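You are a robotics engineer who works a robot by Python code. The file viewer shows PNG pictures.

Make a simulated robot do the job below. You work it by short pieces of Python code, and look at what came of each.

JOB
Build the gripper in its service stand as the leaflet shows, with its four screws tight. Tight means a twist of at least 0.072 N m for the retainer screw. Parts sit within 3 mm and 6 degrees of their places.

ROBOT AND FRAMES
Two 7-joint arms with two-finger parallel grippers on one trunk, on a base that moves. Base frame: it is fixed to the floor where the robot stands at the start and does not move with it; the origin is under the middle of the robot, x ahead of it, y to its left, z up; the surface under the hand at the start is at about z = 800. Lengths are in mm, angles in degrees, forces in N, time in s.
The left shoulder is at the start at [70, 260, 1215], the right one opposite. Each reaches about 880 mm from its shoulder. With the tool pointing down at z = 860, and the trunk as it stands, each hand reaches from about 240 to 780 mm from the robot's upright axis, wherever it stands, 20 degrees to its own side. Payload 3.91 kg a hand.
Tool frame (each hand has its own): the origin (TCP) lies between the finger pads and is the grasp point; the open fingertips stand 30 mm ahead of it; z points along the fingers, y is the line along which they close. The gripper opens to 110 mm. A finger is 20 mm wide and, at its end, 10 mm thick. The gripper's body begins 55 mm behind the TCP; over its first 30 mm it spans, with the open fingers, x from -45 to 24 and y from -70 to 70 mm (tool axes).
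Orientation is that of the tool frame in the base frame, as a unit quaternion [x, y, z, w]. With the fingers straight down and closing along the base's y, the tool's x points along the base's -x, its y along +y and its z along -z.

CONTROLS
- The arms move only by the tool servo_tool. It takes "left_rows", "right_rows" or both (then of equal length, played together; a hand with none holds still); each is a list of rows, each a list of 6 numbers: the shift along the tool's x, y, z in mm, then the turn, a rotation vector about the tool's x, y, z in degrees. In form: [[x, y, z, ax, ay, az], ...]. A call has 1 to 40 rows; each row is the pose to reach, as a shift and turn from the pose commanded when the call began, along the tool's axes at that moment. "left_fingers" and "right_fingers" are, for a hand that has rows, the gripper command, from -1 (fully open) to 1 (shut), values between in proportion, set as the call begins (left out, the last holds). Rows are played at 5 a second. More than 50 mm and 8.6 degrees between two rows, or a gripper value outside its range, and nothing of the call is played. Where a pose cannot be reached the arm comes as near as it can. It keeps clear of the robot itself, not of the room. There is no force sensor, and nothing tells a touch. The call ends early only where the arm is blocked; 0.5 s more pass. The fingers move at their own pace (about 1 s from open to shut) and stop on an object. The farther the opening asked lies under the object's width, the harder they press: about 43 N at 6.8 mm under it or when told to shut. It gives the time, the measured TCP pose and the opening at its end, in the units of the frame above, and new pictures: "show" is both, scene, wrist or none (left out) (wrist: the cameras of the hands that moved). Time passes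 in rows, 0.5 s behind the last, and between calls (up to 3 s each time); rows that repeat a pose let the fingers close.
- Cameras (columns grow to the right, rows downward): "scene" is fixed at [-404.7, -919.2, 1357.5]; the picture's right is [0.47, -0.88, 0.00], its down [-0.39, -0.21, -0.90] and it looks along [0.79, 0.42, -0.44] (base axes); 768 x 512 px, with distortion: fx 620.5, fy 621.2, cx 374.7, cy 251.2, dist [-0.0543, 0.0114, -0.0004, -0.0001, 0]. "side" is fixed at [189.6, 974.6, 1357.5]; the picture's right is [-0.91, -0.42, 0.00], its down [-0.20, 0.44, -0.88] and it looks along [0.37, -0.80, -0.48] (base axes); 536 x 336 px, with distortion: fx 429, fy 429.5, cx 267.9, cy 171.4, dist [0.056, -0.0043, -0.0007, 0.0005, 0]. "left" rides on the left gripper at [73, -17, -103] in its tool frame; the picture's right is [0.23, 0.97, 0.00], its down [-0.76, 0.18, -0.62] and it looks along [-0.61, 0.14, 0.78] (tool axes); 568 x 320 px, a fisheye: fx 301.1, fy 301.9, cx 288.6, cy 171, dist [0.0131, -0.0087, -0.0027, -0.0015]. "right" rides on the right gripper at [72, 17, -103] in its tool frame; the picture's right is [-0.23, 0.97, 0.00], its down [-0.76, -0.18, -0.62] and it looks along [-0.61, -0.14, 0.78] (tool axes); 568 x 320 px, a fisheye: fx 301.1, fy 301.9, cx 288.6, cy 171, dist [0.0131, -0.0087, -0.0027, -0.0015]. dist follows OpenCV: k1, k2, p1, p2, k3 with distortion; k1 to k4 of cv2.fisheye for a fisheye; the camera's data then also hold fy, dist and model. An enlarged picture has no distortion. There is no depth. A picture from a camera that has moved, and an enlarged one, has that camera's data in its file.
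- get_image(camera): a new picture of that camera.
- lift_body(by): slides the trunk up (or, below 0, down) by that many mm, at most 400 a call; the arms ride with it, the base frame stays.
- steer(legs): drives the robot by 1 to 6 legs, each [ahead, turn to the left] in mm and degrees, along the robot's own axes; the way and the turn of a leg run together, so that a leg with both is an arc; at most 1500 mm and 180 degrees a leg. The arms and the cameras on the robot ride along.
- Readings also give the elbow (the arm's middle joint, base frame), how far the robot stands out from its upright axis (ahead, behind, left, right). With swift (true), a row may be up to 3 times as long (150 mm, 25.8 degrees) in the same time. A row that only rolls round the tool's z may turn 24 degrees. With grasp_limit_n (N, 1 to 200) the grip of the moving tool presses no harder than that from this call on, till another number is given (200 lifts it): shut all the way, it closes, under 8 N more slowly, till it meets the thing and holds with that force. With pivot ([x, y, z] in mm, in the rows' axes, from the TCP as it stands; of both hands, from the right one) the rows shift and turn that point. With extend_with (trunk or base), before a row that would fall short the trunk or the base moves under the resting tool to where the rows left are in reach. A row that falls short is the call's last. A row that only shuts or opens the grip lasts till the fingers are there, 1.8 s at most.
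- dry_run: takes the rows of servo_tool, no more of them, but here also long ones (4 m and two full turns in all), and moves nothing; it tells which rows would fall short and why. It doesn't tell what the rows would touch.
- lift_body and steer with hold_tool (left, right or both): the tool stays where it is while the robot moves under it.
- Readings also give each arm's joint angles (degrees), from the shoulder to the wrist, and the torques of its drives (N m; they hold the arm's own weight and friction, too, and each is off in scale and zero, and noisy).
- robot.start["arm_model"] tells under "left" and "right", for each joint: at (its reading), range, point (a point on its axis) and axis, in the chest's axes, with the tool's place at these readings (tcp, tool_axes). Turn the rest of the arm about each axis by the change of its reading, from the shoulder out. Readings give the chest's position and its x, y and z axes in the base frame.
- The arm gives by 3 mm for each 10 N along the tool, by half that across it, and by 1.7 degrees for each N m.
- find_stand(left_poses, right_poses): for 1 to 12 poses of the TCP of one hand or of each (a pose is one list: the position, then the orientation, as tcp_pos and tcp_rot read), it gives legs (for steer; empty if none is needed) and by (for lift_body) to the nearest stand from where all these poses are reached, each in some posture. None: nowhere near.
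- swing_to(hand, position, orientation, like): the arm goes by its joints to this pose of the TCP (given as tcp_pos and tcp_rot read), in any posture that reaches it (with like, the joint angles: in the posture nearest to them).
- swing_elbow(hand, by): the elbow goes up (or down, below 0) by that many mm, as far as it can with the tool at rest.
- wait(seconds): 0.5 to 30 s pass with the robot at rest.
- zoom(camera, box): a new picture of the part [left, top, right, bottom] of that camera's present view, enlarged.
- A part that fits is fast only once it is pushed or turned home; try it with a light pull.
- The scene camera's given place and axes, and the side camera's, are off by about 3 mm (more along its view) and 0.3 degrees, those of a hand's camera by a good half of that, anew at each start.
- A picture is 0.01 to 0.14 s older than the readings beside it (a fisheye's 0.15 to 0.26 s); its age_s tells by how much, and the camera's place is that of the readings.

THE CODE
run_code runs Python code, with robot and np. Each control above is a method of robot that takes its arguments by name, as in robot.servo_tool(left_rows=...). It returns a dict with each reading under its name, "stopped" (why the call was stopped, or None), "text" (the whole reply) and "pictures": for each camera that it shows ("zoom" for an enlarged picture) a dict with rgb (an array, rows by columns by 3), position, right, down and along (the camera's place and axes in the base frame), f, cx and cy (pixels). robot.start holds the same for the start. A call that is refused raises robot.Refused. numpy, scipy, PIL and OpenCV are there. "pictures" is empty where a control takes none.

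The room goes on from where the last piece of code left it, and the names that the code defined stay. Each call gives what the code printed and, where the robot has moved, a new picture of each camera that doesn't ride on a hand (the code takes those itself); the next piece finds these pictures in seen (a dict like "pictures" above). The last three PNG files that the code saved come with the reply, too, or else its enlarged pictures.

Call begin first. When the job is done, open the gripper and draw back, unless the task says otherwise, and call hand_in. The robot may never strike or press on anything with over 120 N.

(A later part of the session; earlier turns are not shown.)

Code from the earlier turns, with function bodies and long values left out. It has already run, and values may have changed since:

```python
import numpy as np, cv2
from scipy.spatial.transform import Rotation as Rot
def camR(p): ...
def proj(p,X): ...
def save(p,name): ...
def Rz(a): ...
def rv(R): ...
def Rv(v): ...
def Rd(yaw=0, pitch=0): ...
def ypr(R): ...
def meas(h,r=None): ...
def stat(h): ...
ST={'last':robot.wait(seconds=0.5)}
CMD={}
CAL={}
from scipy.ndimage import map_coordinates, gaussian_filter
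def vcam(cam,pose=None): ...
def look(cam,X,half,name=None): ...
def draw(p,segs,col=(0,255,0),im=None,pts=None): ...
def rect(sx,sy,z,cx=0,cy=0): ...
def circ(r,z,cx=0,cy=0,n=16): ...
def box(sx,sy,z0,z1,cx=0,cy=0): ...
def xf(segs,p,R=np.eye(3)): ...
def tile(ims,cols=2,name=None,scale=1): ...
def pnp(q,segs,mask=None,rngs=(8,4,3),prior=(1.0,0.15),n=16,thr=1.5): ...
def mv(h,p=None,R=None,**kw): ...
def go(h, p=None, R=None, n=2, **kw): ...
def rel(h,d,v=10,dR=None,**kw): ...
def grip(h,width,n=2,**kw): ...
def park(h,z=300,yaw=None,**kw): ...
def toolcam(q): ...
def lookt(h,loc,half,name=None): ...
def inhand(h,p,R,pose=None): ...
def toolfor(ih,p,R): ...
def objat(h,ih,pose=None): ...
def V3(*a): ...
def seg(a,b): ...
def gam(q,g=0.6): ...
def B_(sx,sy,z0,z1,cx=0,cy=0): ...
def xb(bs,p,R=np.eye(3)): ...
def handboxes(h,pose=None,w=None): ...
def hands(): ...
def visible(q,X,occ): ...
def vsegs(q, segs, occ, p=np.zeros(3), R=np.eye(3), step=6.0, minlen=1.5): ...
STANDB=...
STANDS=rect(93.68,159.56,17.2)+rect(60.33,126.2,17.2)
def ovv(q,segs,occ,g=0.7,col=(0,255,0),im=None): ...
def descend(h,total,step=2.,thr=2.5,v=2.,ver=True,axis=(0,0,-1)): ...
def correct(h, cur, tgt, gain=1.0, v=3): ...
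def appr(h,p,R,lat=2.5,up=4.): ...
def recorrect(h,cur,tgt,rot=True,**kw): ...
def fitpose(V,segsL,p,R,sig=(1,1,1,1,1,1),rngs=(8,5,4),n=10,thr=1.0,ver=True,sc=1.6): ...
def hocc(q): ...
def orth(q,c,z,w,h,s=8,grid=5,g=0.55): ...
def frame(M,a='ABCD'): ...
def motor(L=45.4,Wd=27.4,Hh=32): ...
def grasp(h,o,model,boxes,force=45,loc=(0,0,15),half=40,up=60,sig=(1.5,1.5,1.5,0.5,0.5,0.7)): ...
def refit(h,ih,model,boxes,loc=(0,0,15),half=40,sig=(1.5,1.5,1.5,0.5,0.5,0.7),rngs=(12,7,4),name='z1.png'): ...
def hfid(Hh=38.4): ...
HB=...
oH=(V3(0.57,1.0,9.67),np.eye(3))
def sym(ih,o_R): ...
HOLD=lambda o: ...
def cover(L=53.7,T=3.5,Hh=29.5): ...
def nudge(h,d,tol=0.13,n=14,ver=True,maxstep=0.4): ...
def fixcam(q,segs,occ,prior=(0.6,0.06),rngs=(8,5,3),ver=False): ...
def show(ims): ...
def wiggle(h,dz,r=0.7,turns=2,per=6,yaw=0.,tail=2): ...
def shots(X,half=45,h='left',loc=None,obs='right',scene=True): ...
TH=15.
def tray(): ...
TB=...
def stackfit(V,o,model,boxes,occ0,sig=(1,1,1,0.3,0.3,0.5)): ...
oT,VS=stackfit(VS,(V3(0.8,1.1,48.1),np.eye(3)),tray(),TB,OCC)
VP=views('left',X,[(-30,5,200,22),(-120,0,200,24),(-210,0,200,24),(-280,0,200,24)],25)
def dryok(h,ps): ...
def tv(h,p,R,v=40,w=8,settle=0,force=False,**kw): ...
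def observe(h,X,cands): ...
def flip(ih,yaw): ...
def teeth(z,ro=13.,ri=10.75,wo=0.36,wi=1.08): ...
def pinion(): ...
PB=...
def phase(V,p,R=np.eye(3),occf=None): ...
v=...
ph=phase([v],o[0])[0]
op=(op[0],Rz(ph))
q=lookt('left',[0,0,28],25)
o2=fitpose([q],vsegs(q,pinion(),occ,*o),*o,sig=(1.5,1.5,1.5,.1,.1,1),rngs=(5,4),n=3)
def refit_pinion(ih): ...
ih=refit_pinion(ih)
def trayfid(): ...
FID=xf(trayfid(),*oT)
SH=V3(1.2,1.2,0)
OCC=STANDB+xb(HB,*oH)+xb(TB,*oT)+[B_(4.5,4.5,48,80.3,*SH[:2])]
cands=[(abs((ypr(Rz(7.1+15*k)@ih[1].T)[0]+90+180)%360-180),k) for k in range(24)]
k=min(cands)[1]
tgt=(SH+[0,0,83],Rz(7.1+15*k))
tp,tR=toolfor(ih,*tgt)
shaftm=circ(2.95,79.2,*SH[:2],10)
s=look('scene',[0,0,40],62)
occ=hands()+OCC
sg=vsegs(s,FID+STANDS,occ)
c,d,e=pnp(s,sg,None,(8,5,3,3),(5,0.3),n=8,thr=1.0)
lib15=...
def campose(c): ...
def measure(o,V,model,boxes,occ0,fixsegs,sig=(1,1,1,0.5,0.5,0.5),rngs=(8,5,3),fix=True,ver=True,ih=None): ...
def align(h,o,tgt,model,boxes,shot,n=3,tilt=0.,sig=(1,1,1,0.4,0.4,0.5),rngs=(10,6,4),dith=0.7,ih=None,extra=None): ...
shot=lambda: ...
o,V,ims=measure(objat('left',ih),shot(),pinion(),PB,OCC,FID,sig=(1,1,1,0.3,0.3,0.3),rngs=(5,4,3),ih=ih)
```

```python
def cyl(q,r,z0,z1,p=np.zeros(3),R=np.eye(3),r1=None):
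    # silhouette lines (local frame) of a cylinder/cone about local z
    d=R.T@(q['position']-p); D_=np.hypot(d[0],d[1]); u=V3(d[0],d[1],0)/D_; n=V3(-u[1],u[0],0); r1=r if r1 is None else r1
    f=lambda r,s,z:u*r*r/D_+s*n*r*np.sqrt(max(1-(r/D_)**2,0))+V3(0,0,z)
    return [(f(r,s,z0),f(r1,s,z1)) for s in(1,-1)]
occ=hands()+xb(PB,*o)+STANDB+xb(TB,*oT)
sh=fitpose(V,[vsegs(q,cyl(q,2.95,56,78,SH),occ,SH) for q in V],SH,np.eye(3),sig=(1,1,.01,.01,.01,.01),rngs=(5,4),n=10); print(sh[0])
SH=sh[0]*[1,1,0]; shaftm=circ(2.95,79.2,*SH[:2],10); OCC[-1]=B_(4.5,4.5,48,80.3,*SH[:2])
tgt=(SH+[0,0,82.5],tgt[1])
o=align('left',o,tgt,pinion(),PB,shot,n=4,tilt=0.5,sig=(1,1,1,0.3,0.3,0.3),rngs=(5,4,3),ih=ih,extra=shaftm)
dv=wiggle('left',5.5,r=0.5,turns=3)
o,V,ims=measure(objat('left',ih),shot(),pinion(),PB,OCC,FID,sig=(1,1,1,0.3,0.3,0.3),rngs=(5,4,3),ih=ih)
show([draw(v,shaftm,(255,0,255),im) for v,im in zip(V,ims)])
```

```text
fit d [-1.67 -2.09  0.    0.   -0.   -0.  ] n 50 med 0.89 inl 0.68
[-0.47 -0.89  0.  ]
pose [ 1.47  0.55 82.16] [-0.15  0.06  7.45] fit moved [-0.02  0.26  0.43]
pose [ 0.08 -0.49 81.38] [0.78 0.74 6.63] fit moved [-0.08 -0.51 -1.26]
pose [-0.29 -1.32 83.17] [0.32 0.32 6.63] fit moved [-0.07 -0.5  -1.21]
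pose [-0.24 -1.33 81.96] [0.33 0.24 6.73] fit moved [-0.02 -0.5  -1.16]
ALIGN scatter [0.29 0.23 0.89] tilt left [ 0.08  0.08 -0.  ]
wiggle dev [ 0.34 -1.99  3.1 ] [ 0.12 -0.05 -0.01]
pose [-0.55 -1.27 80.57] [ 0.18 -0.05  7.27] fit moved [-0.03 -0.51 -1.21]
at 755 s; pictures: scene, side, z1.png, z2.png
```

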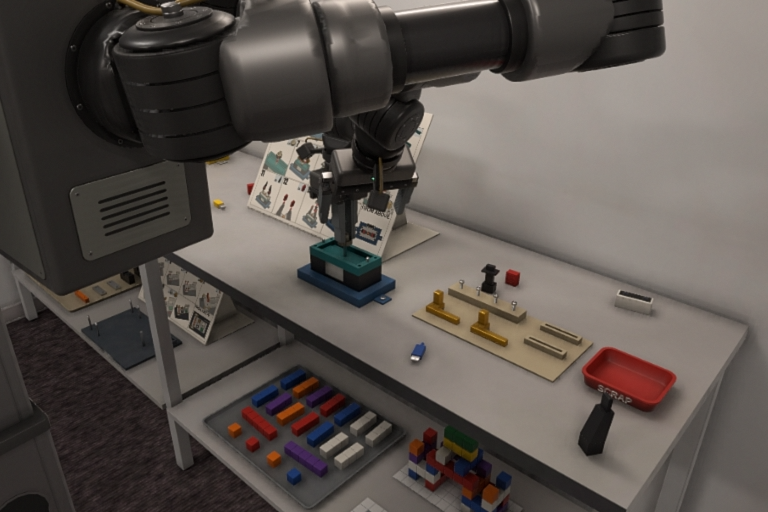

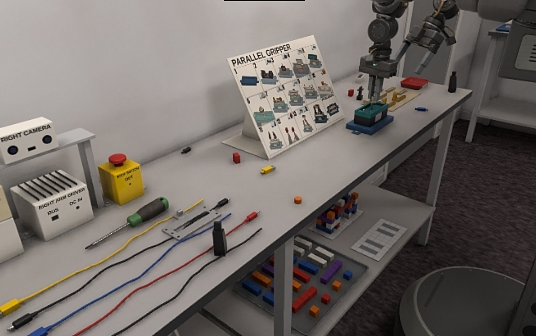

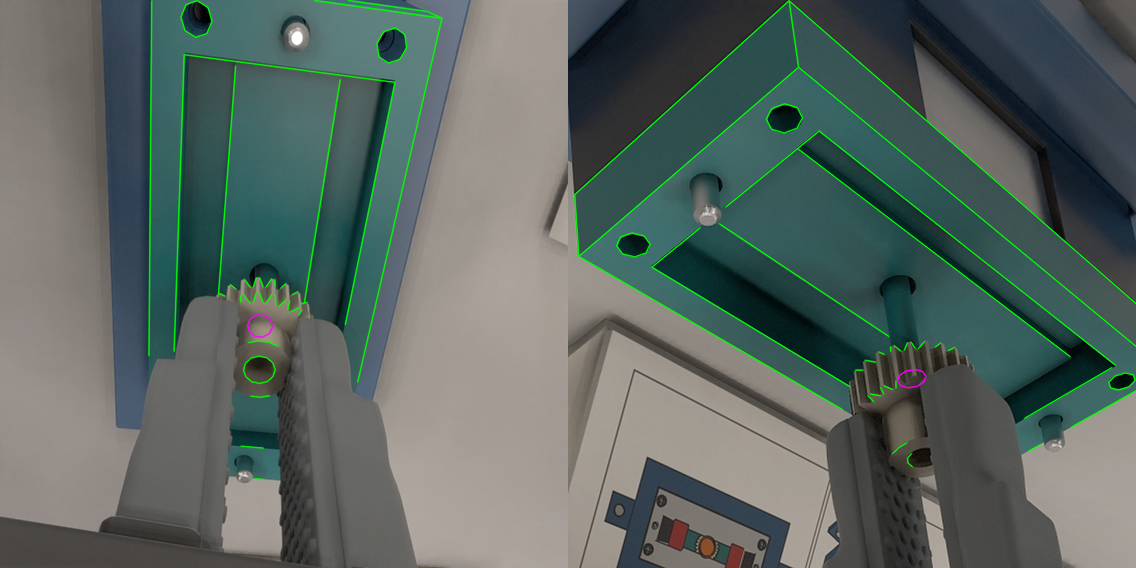

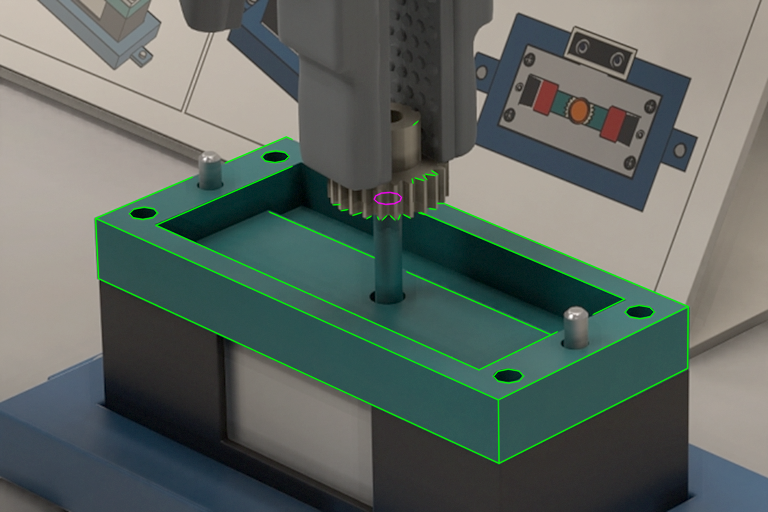

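```python
ih=inhand('left',*o,pose=campose(V[0])); print(ih[0])
rel('left',[0,0,6],v=2)
SH=V3(1.35,1.05,0); shaftm=circ(2.95,79.2,*SH[:2],10); OCC[-1]=B_(4.5,4.5,48,80.3,*SH[:2])
tgt=(SH+[0,0,82.5],tgt[1])
o=align('left',objat('left',ih),tgt,pinion(),PB,shot,n=4,tilt=0.5,sig=(1,1,1,0.3,0.3,0.3),rngs=(5,4,3),ih=ih,extra=shaftm)
dv=wiggle('left',5.5,r=0.5,turns=3)
o,V,ims=measure(objat('left',ih),shot(),pinion(),PB,OCC,FID,sig=(1,1,1,0.3,0.3,0.3),rngs=(5,4,3),ih=ih)
show([draw(v,shaftm,(255,0,255),im) for v,im in zip(V,ims)])
```

```text
[ 0.23  0.18 39.43]
pose [-1.64 -1.02 82.19] [0.42 0.29 7.27] fit moved [ 0.    0.01 -0.01]
pose [ 0.97  0.56 82.92] [ 0.05 -0.06  6.7 ] fit moved [ 0.   -0.02 -0.02]
pose [ 1.96  1.32 84.7 ] [ 0.07 -0.05  7.41] fit moved [ 0.06 -0.02 -0.01]
pose [ 2.07  1.2  83.49] [ 0.02 -0.03  7.39] fit moved [ 0.05 -0.05 -0.06]
ALIGN scatter [0.26 0.4  0.36] tilt left [ 0.02 -0.    0.  ]
wiggle dev [ 0.73 -0.7  -1.21] [0.27 0.12 0.14]
pose [ 1.93  1.41 76.96] [ 0.11 -0.07  7.44] fit moved [0.01 0.   0.  ]
at 765 s; pictures: scene, side, z1.png, z2.png
```

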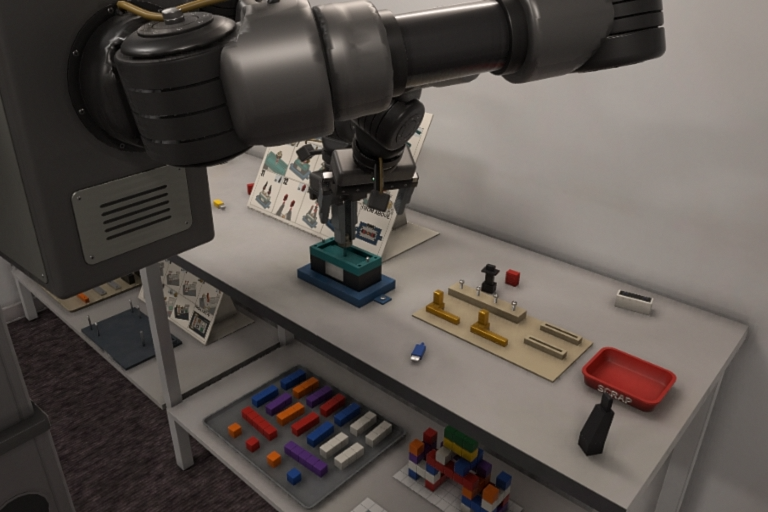

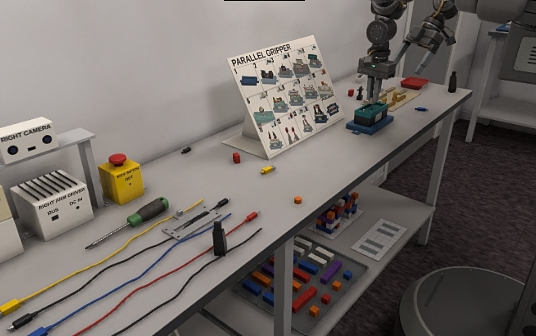

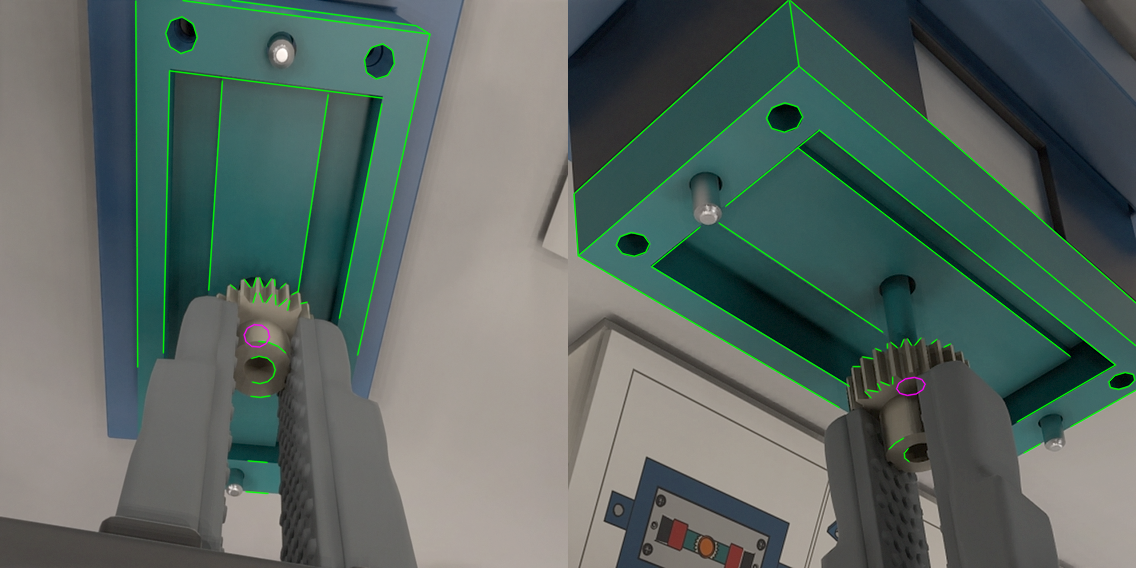

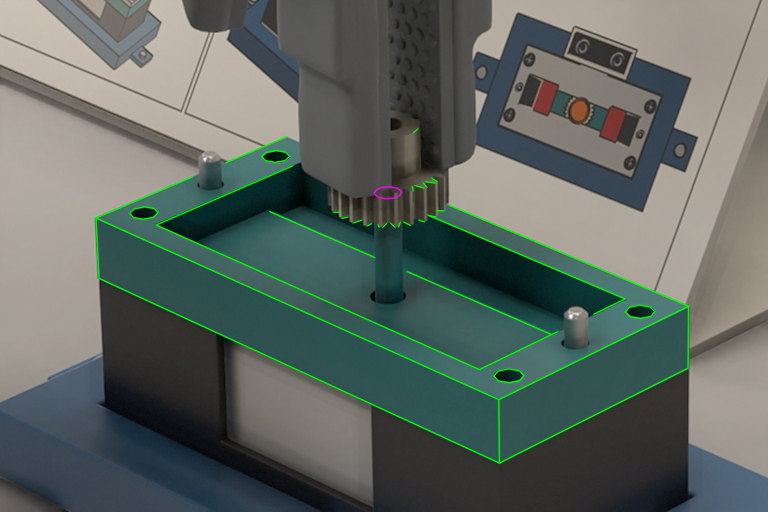

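```python
rel('left',[-0.4,-0.15,-8],v=2); rel('left',[-0.6,-0.2,-8],v=2)
d=descend('left',10,step=2,thr=2.)
o,V,ims=measure(objat('left',ih),[lookt('left',[22,0,35],56),look('right',[0,-15,62],52),look('scene',[0,0,65],55)],pinion(),PB,OCC,FID,sig=(1,1,1,0.3,0.3,0.3),rngs=(5,4,3),ih=ih)
show(ims)
```

```text
descend [(2, 0.2, 0.4, -0.1), (4, 1.7, -0.7, -0.2), (6, 0.2, -0.7, -2.1), (8, -0.7, -0.9, -0.2), (10, -0.7, -0.9, 1.8)] tilt [0.19 0.19 0.05]
pose [ 0.34  1.06 54.69] [-0.04  0.09  7.35] fit moved [-0.01  0.03 -0.03]
at 771 s; pictures: scene, side, z1.png, z2.png
```

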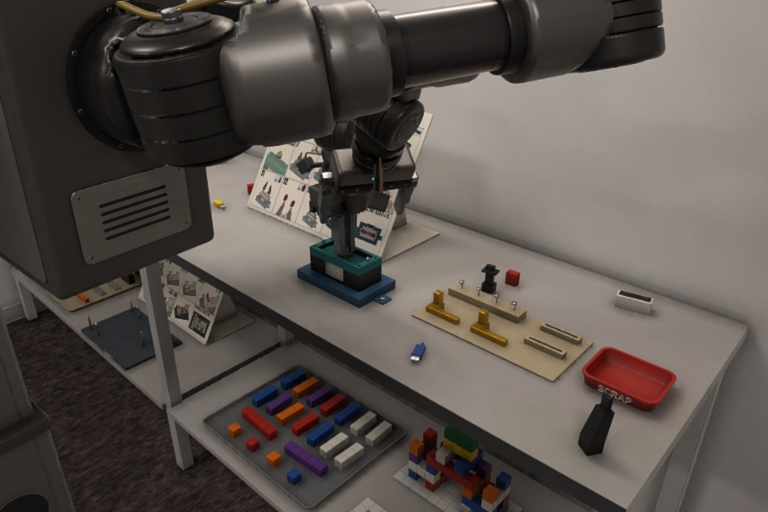

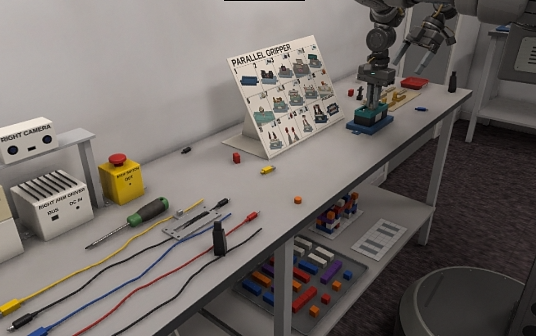

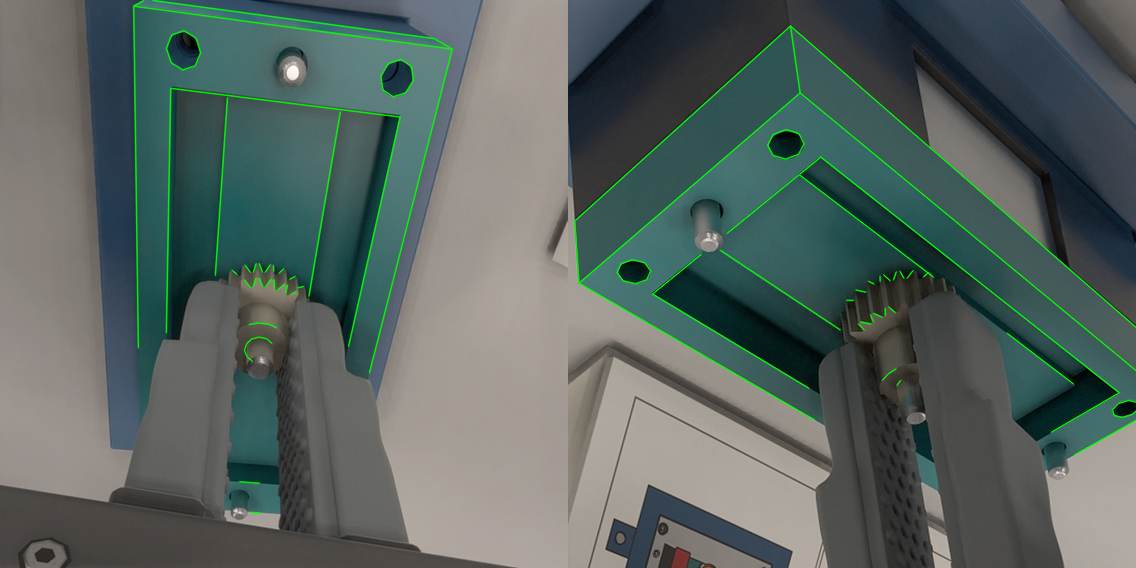

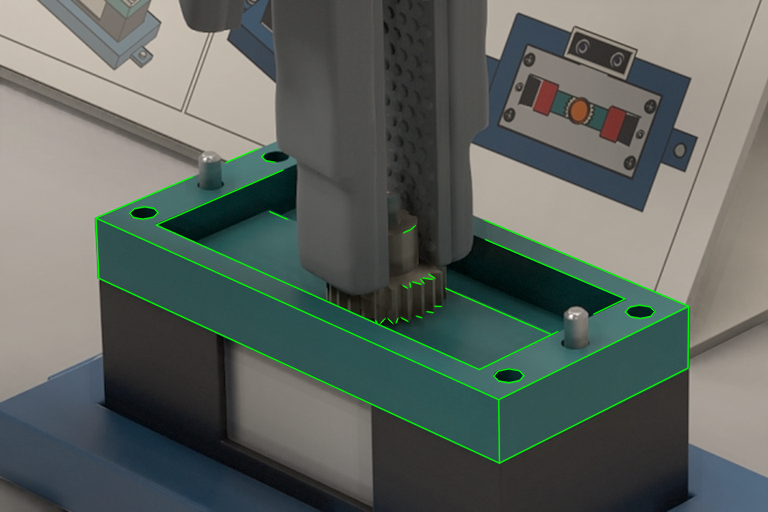

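```python
rel('left',[0,0,2],v=2); print(grip('left',22,5)); rel('left',[0,0,45],v=10)
oP,V,ims=measure((V3(0.5,1.0,54.6),o[1]),[look('left',[0,15,62],56),look('right',[0,-15,62],52),look('scene',[0,0,65],55)],pinion(),PB,OCC[:-1],FID,sig=(1,1,1,0.3,0.3,1.5),rngs=(5,4,3))
tile(ims[:2],2,'z2.png')
park('left',z=280,width=110)
RH=10.6
def rack(teeth_=True):
    P=[(-21.8,9),(-21.8,-54.7),(-13.6,-54.7)]; s=[]
    top=[(-13.6,-54.7),(-21.8,-54.7),(-21.8,9),(7,9),(7,-8.8),(-13.6,-8.8)]
    s+=[seg([*top[i],RH],[*top[i+1],RH]) for i in range(5)]
    s+=[seg([-21.8,-54.7,0],[-21.8,9,0]),seg([-21.8,-54.7,0],[-13.6,-54.7,0]),seg([-21.8,-54.7,0],[-21.8,-54.7,RH]),seg([-21.8,9,0],[-21.8,9,RH])]
    for x in(-5.9,5.9):
        for y in(-5.9,5.9): s.append(seg([x,y,RH+0.5],[x,y,30.3]))
    s+=rect(11.8,11.8,30.4)
    if teeth_:
        for k in range(13):
            y=-14.4-3.1416*k; s+=[seg([-13.6,y-1.15,RH],[-11.5,y-0.35,RH]),seg([-11.5,y+0.35,RH],[-13.6,y+1.15,RH])]
    return s
RB=[B_(8.2,63.7,0,RH,-17.7,-22.85),B_(20.6,17.8,2,RH,-3.3,0.1),B_(11.8,11.8,RH,30.4)]
ok_=(V3(39.8,-180.6,3.6),np.eye(3))
tv('right',[39.8,-180.6,130],Rd(90),width=30,settle=1)
mv('right',[39.8,-180.6,51.5],Rd(90),v=15); go('right',[39.8,-180.6,51.5],Rd(90),n=1); stat('right')
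q=lookt('right',[22,8,35],42); occ=hands()+xb(RB,*ok_)
o2=fitpose([q],vsegs(q,rack(False),occ,*ok_),*ok_,sig=(1.5,1.5,1.5,0.1,0.1,1),rngs=(14,8,4),n=5); print(o2[0],rv(o2[1]),inhand('right',*o2,pose=q['tool'])[0])
save(ovv(q,xf(rack(),*o2),hands()+xb(RB,*o2)),'z1.png')
```

```text
22.2
pose [-0.08  0.85 54.71] [ 0.02 -0.01  7.71] fit moved [-0.58 -0.15  0.11]
right p [  39.34 -181.9    50.  ] ypr [90.02 -0.    0.  ] w 29.9 q [92.7, 21.9, -124.5, 92.5, -56.3, 1.2, 73.1] dcmd [-0.46 -1.3  -1.5 ]
fit d [ 0.46  0.32 -0.06 -0.02  0.    0.33] n 62 med 0.58 inl 0.69
[  40.26 -180.28    3.54] [-0.02  0.    0.33] [-2.18 -0.65 47.04]
at 786 s; pictures: scene, side, z2.png, z1.png
```

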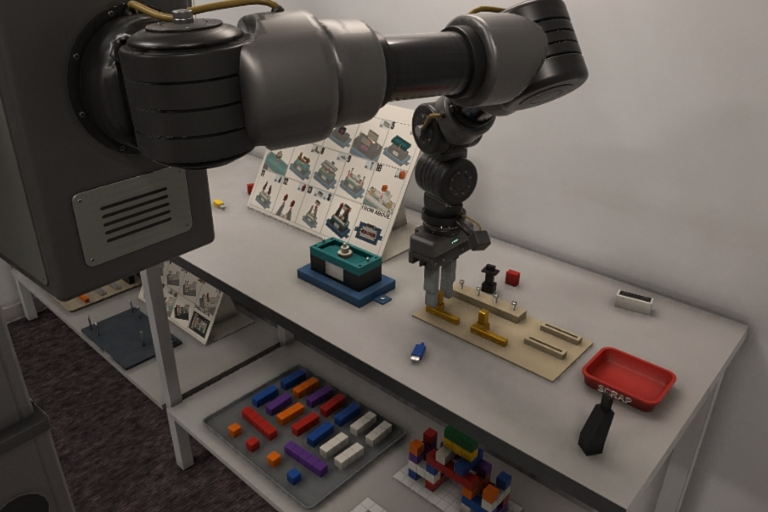

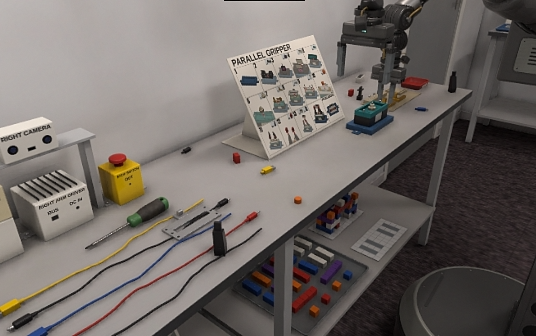

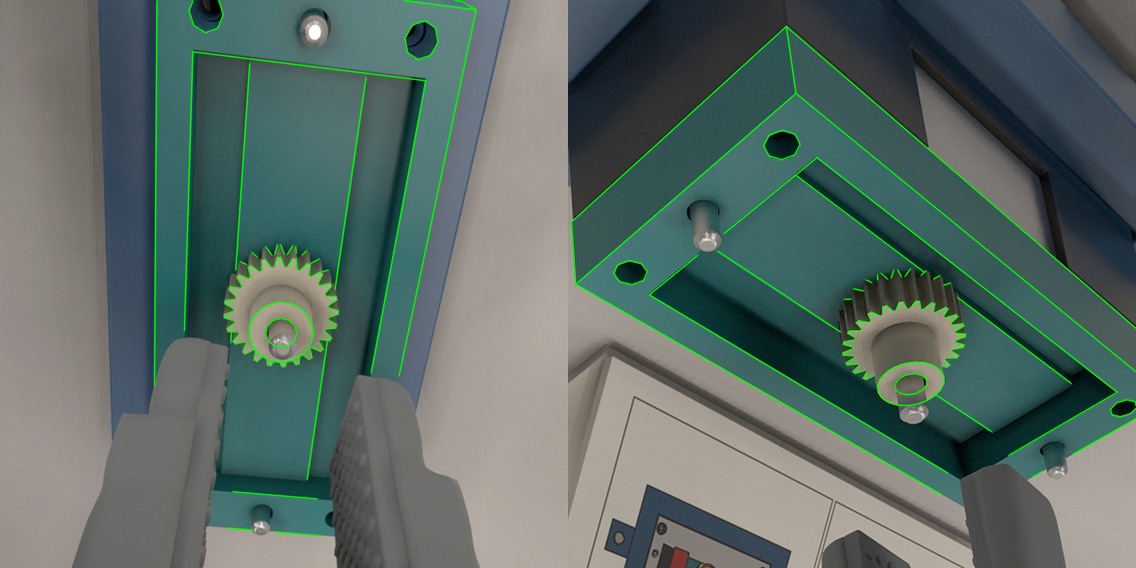

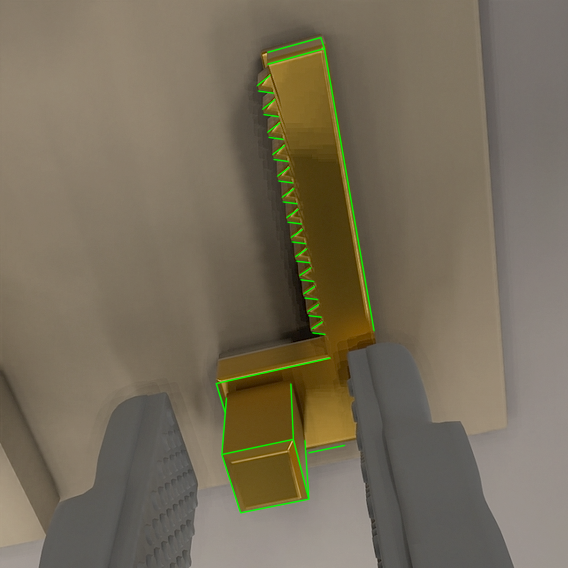

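```python
rel('right',CMD['right'][1]@[-1.8,-0.5,0],v=1)
print(grip('right',0,8,grasp_limit_n=45)); ih=(V3(-0.3,0,47),Rd(90).T)
rel('right',[0,0,12],v=3); rel('right',[0,0,70],v=20)
ih=refit('right',ih,rack(False),RB,loc=(22,8,35),half=42,name='z3.png')
tgt=(V3(0.43,40.2,66),Rz(-0.37)); tp,tR=toolfor(ih,*tgt); print(tp,ypr(tR))
tv('right',tp+[0,-60,75],tR); tv('right',tp+[0,0,45],tR)
observe('left',[-15,20,100],[(-170,32,300,20),(-150,32,300,20),(-135,32,310,20),(-120,32,310,20)]) if False else None
o=objat('right',ih)
s=look('side',o[0]+[-10,-25,10],45); q=lookt('right',[35,14,40],26)
tile([gam(q,0.8),gam(s,0.8)],2,'z1.png');
```

```text
11.0
fit d [-0.46  0.07  0.8  -0.1  -0.46  0.03] n 45 med 0.16 inl 0.87
in hand [-0.76  0.07 47.8 ] [90.03 -0.1  -0.46] w 11.0
[  0.41  39.82 113.8 ] [89.66 -0.46 -0.1 ]
at 795 s; pictures: scene, side, z3.png, z1.png
```

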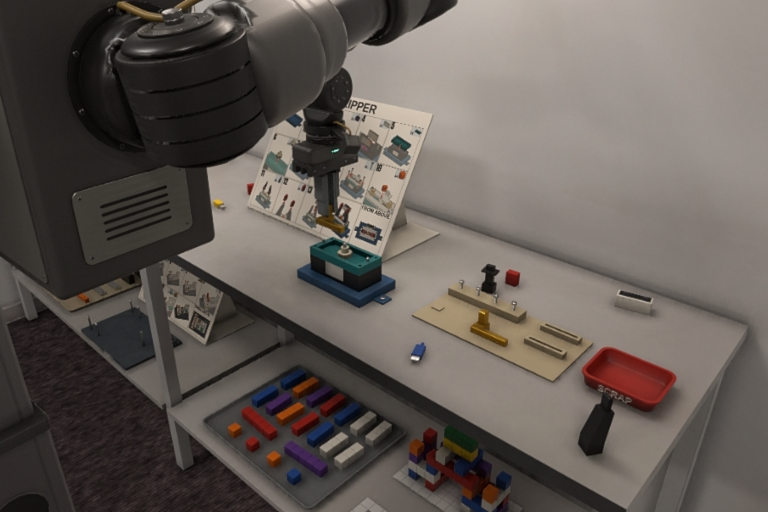

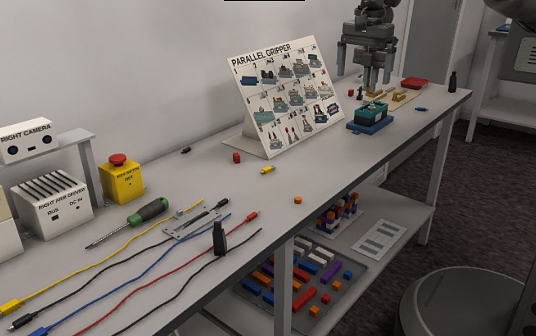

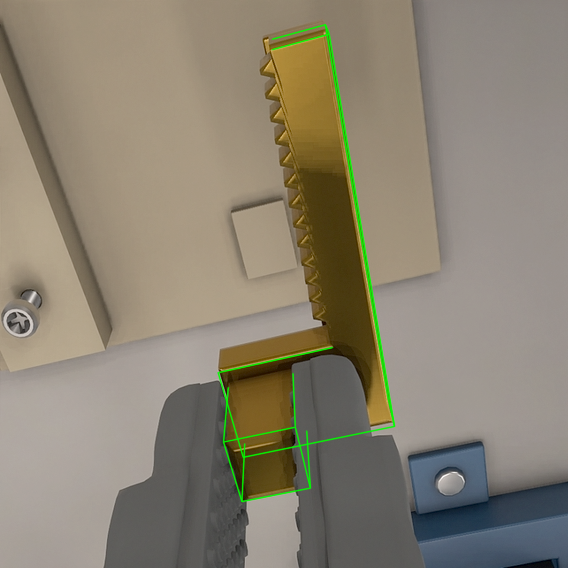

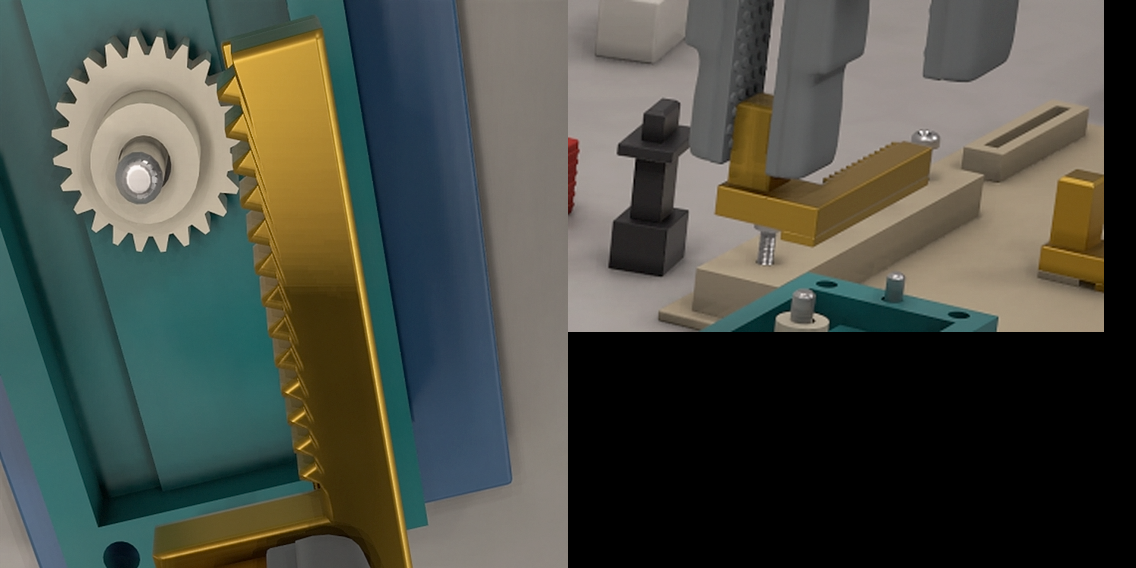

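```python
def rack(teeth_=True):
    s=[]; b=-21.5; r=-13.25
    top=[(r,-54.7),(b,-54.7),(b,9),(7,9),(7,-8.8),(r,-8.8)]
    s+=[seg([*top[i],RH],[*top[i+1],RH]) for i in range(5)]
    s+=[seg([b,-54.7,0],[b,9,0]),seg([b,-54.7,0],[-12.25,-54.7,0]),seg([b,-54.7,0],[b,-54.7,RH]),seg([b,9,0],[b,9,RH]),seg([b,9,0],[-12.25,9,0]),seg([-12.25,9,2],[7,9,2]),seg([7,9,2],[7,9,RH]),seg([7,-8.8,2],[7,-8.8,RH]),seg([7,-8.8,2],[r,-8.8,2])]
    for x in(-5.8,5.8):
        for y in(-5.8,5.8): s.append(seg([x,y,RH+0.5],[x,y,30.3]))
    s+=rect(11.6,11.6,30.4)
    if teeth_:
        for k in range(13):
            y=-14.4-3.1416*k; s+=[seg([r,y-1.15,RH],[-11.1,y-0.35,RH]),seg([-11.1,y+0.35,RH],[r,y+1.15,RH])]
    return s
RB=[B_(8.25,63.7,0,RH,-17.375,-22.85),B_(20.25,17.8,2,RH,-3.125,0.1),B_(11.6,11.6,RH,30.4)]
ih=refit('right',ih,rack(False),RB,loc=(22,8,35),half=42,name='z3.png',sig=(1,1,1,0.3,0.3,0.4))
OCC=STANDB+xb(HB,*oH)+xb(TB,*oT)+xb(PB[:9],*oP)+[B_(4.5,4.5,48,80.3,0.4,1)]
tgt=(V3(0.43,40.2,65),Rz(-0.37)); tp,tR=toolfor(ih,*tgt); mv('right',tp+[0,0,3],tR,v=10); go('right',tp,tR)
observe('left',[-10,20,65],[(-45,32,310,20),(-60,32,310,20),(-70,32,320,20),(-80,32,330,20)])
shot=lambda: [lookt('right',[22,0,40],58),look('left',[-5,15,65],55),look('scene',[0,0,65],55)]
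o,V,ims=measure(objat('right',ih),shot(),rack(False),RB,OCC,FID,sig=(1,1,1,0.3,0.3,0.3),rngs=(5,4,3),ih=ih)
occ=hands()+OCC+xb(RB,*o)
show([ovv(v,xf(rack(),*o)+FID+xf(teeth(8),*oP),occ) for v in V])
```

```text
fit d [ 0.28  0.02 -0.3  -0.08  0.12  0.12] n 55 med 0.74 inl 0.56
in hand [-0.47  0.09 47.5 ] [90.15 -0.18 -0.33] w 11.0
observer (-60, 32, 310, 20) [-74.32 131.41 206.66]
pose [-1.02 39.82 64.88] [-0.1  -0.27 -0.5 ] fit moved [-0.25 -0.61  0.3 ]
at 801 s; pictures: scene, side, z3.png, z1.png, z2.png
```

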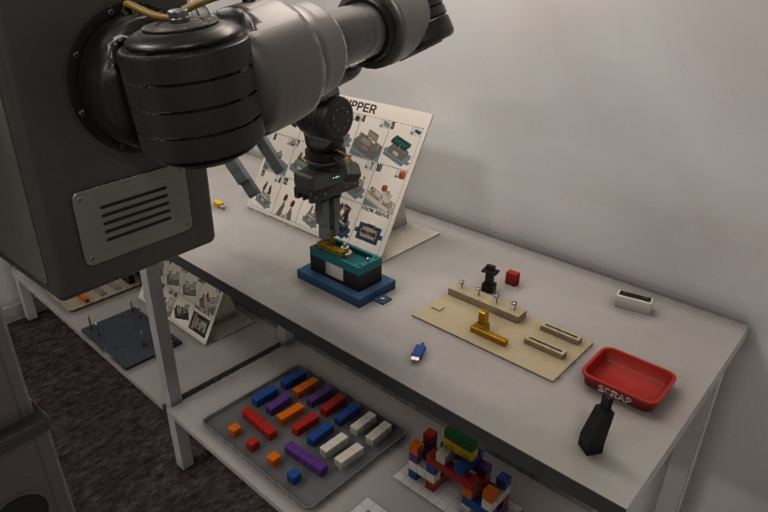

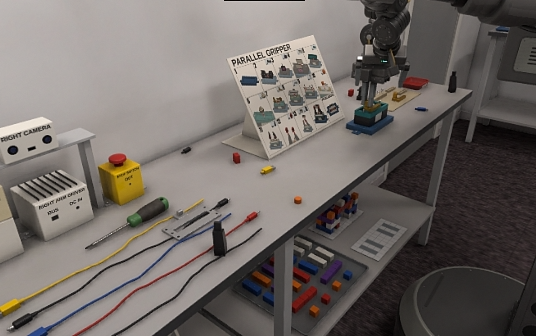

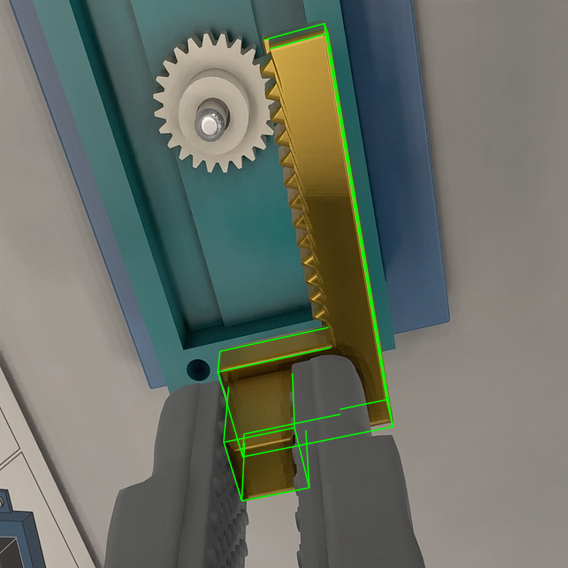

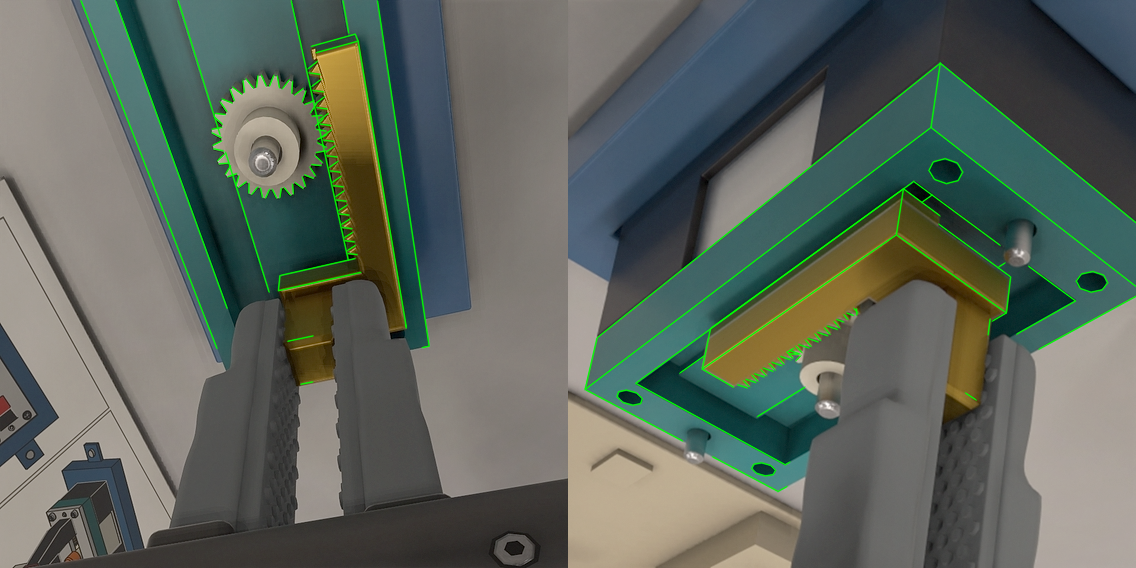

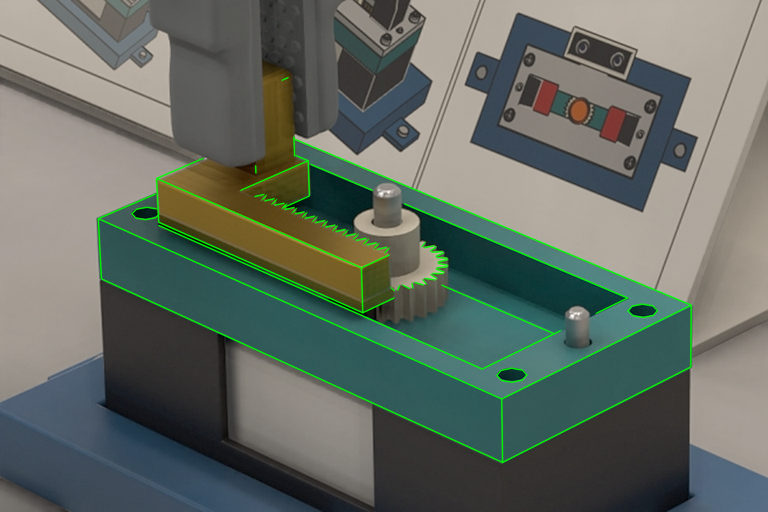

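```python
ih=inhand('right',*o,pose=campose(V[0])); print(ih[0],ypr(ih[1]))
def closeup(h,c,X,half):
    # zoomed picture with the corrected pose of camera c (same rest)
    q=look(h,X,half); q['position']=c['position']; q['right'],q['down'],q['along']=camR(c).T; return q
q=closeup('right',V[0],[-12,0,68],15)
tile([gam(q,0.8),ovv(q,xf(rack(),*o)+FID+xf(teeth(8),*oP),occ)],2,'z1.png');
```

```text
[ 0.14  0.33 47.2 ] [89.92  0.02 -0.16]
at 801 s; pictures: z1.png
```

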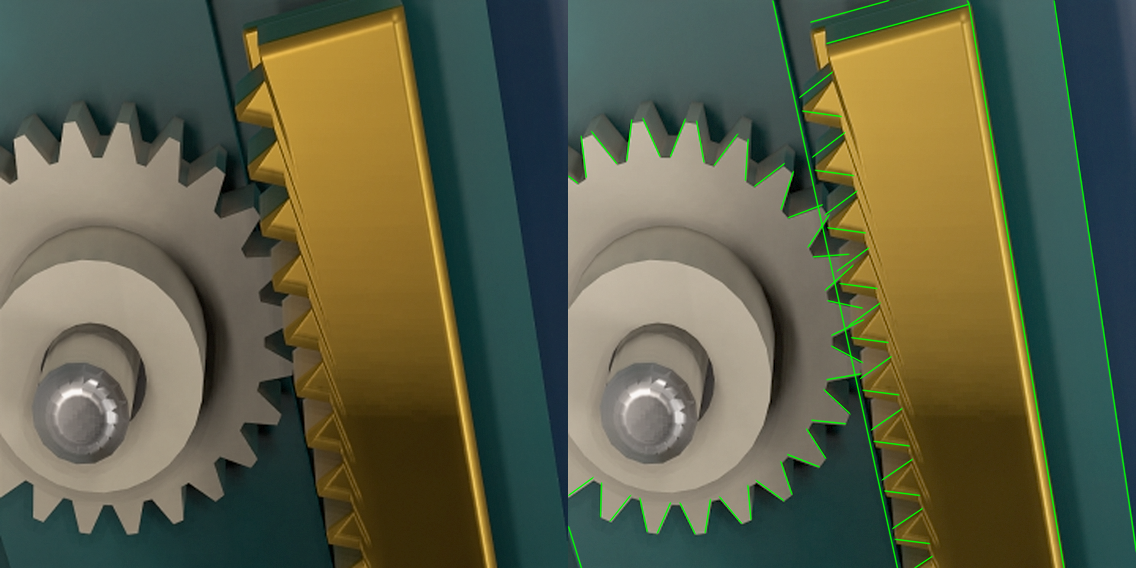

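```python
tgt=(V3(0.4,39.9,64.6),Rz(-0.37))
o=align('right',o,tgt,rack(False),RB,shot,n=3,tilt=1,sig=(1,1,1,0.3,0.3,0.3),rngs=(5,4,3),ih=ih)
dv=wiggle('right',4.5,r=0.45,turns=3)
o,V,ims=measure(objat('right',ih),shot(),rack(False),RB,OCC,FID,sig=(1,1,1,0.5,0.5,0.5),rngs=(8,5,3),ih=ih)
q=closeup('right',V[0],[-12,0,65],15)
tile([gam(q,0.8),ims[1]],2,'z1.png'); save(ims[2],'z2.png')
```

```text
pose [-1.   39.79 64.93] [-0.13 -0.55 -0.49] fit moved [ 0.02 -0.03  0.05]
pose [ 0.54 39.97 64.18] [ 0.1  -0.03 -0.03] fit moved [ 0.03 -0.07 -0.11]
pose [ 0.13 40.87 66.21] [-0.13  0.16 -0.5 ] fit moved [ 0.06 -0.09  0.09]
ALIGN scatter [0.46 0.14 0.47] tilt left [ 0. -0.  0.]
wiggle dev [-0.06  0.    0.36] [-0.02  0.12 -0.23]
pose [ 1.54 39.94 60.71] [-0.5  -0.11 -0.46] fit moved [ 0.15  0.12 -0.26]
at 808 s; pictures: scene, side, z1.png, z2.png
```

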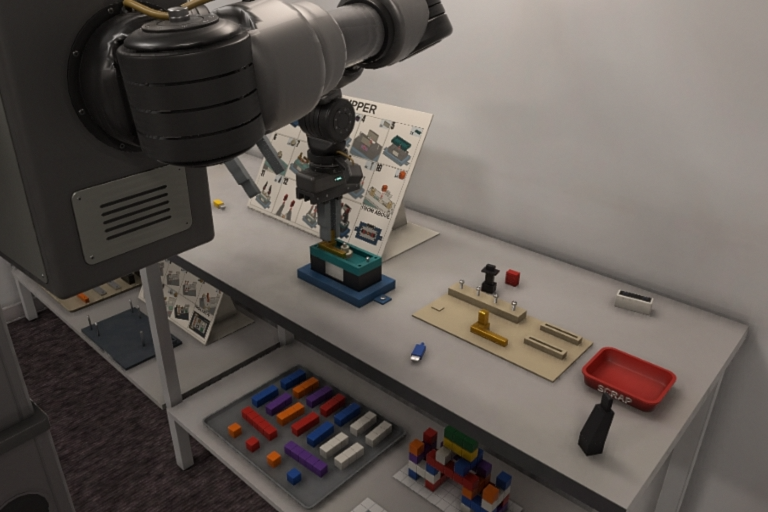

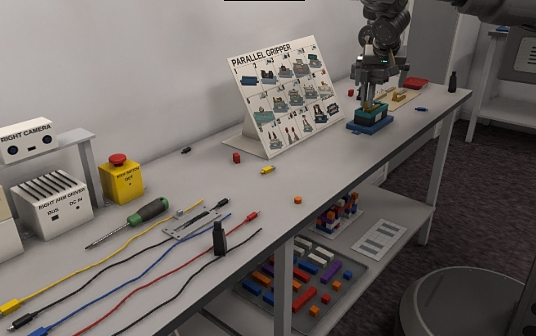

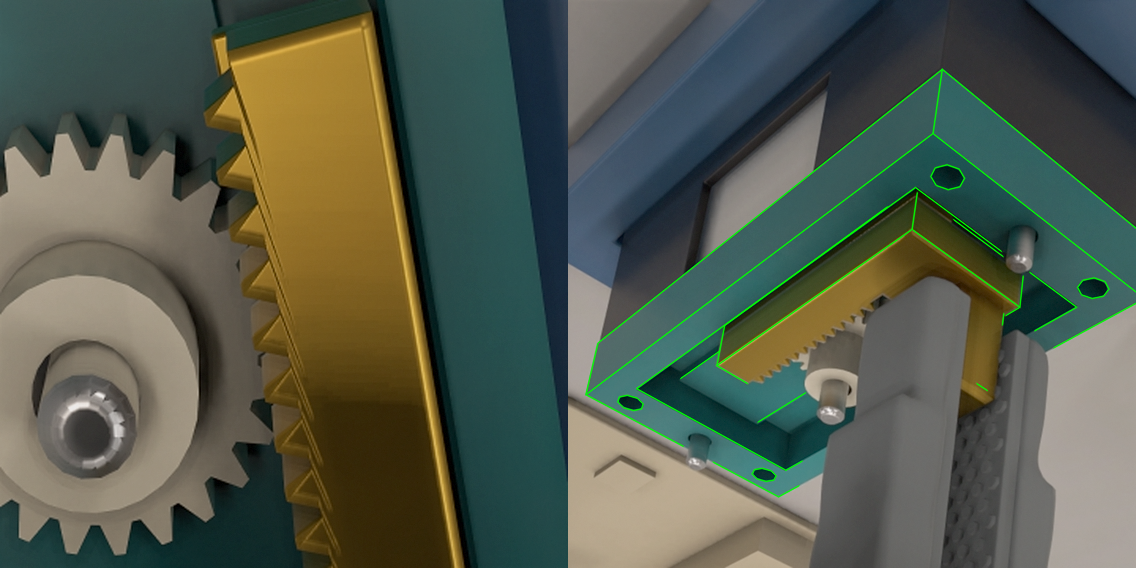

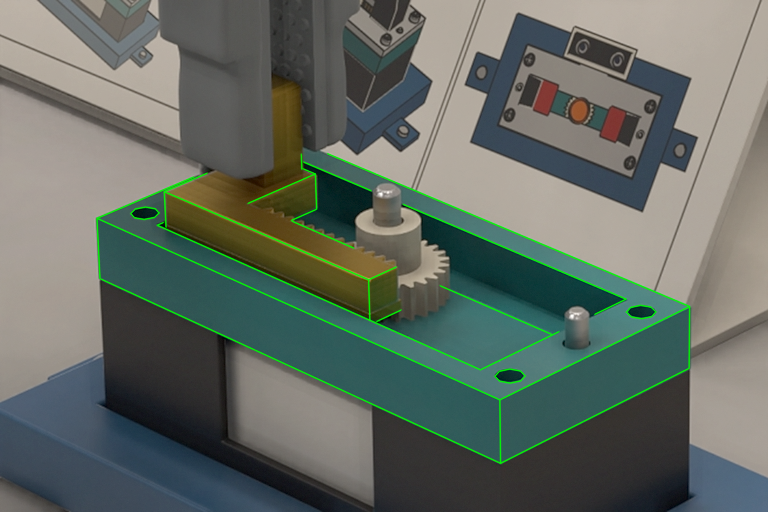

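```python
rel('right',[-0.3,0,0],v=1)
dv=wiggle('right',3.5,r=0.45,turns=2)
o,V,ims=measure(objat('right',ih),shot(),rack(False),RB,OCC,FID,sig=(1,1,1,0.7,0.5,0.5),rngs=(8,5,3),ih=ih)
q=closeup('right',V[0],[-12,0,65],15)
tile([gam(q,0.8),ims[1]],2,'z1.png'); save(ims[2],'z2.png')
```

```text
wiggle dev [-1.52 -1.18  0.66] [-0.02  0.12 -0.23]
pose [ 0.85 39.86 56.7 ] [-0.52 -0.11 -0.6 ] fit moved [ 0.17  0.2  -0.36]
at 812 s; pictures: scene, side, z1.png, z2.png
```

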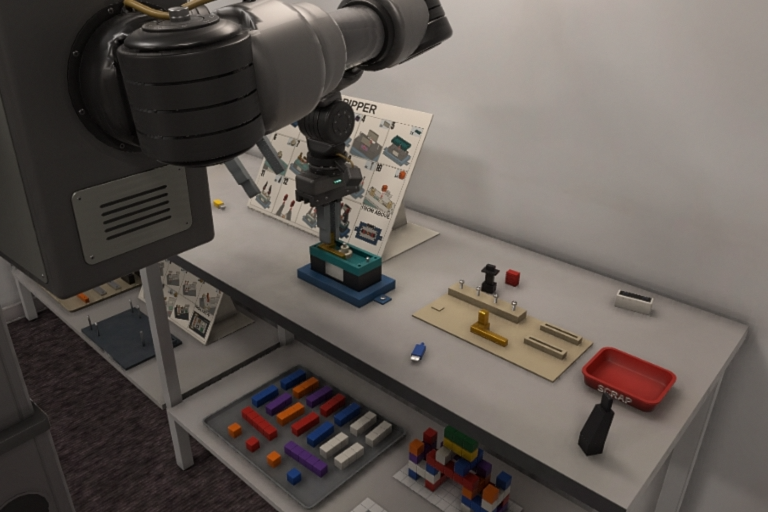

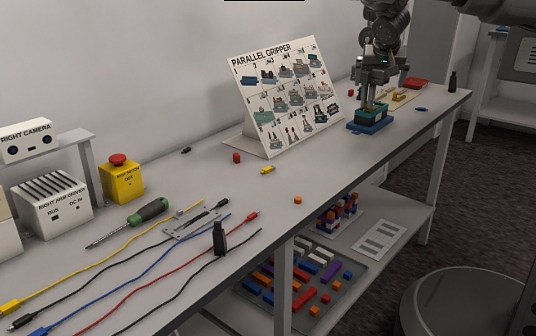

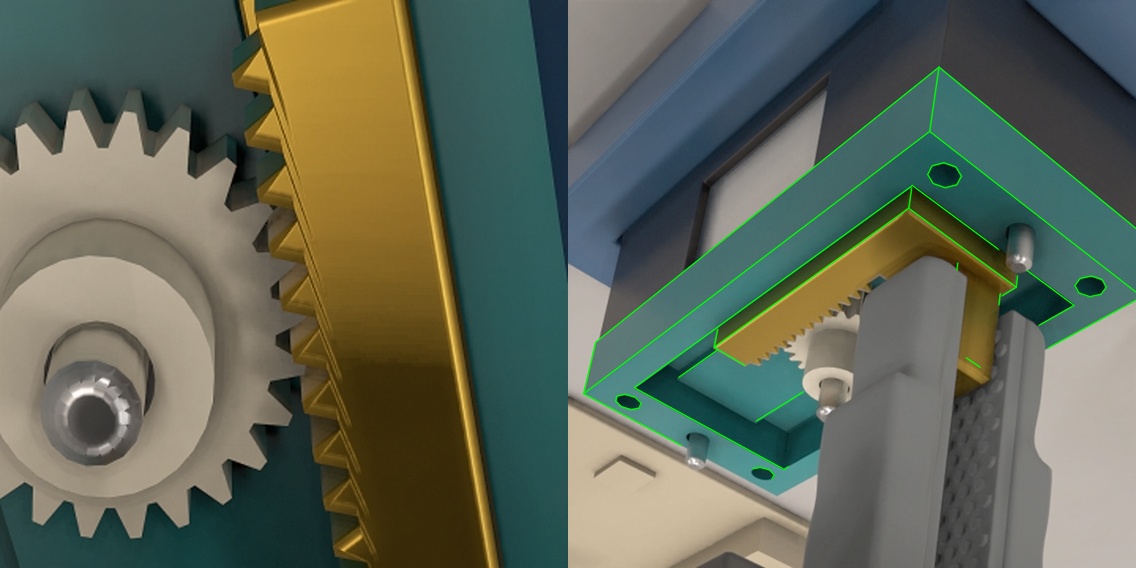

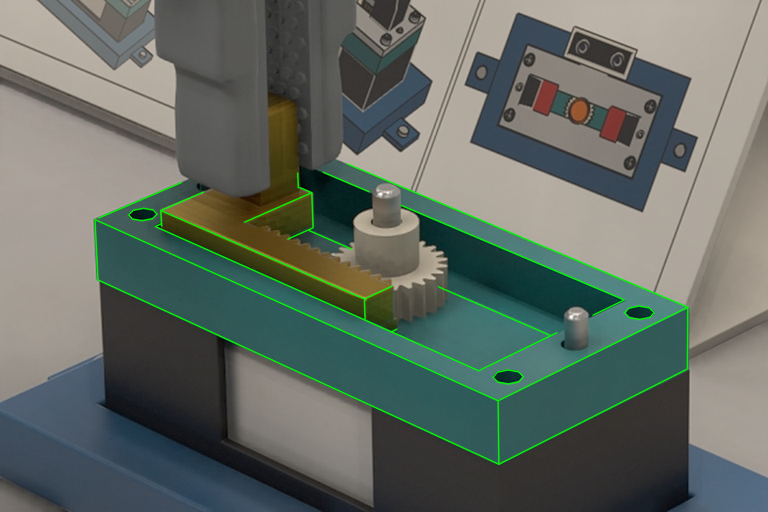

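```python
rel('right',[0.2,0,0],v=1)
dv=wiggle('right',6,r=0.35,turns=2)
o,V,ims=measure(objat('right',ih),shot(),rack(False),RB,OCC,FID,sig=(1,1,1,0.7,0.5,0.5),rngs=(8,5,3),ih=ih)
q=closeup('right',V[0],[-12,0,62],15)
tile([gam(q,0.8),ims[1]],2,'z1.png'); save(ims[2],'z2.png')
```

```text
wiggle dev [-0.62  0.14  4.76] [ 0.05  0.21 -0.23]
pose [ 1.52 40.34 54.56] [-0.38 -0.2  -0.56] fit moved [ 0.14  0.22 -0.44]
at 816 s; pictures: scene, side, z1.png, z2.png
```

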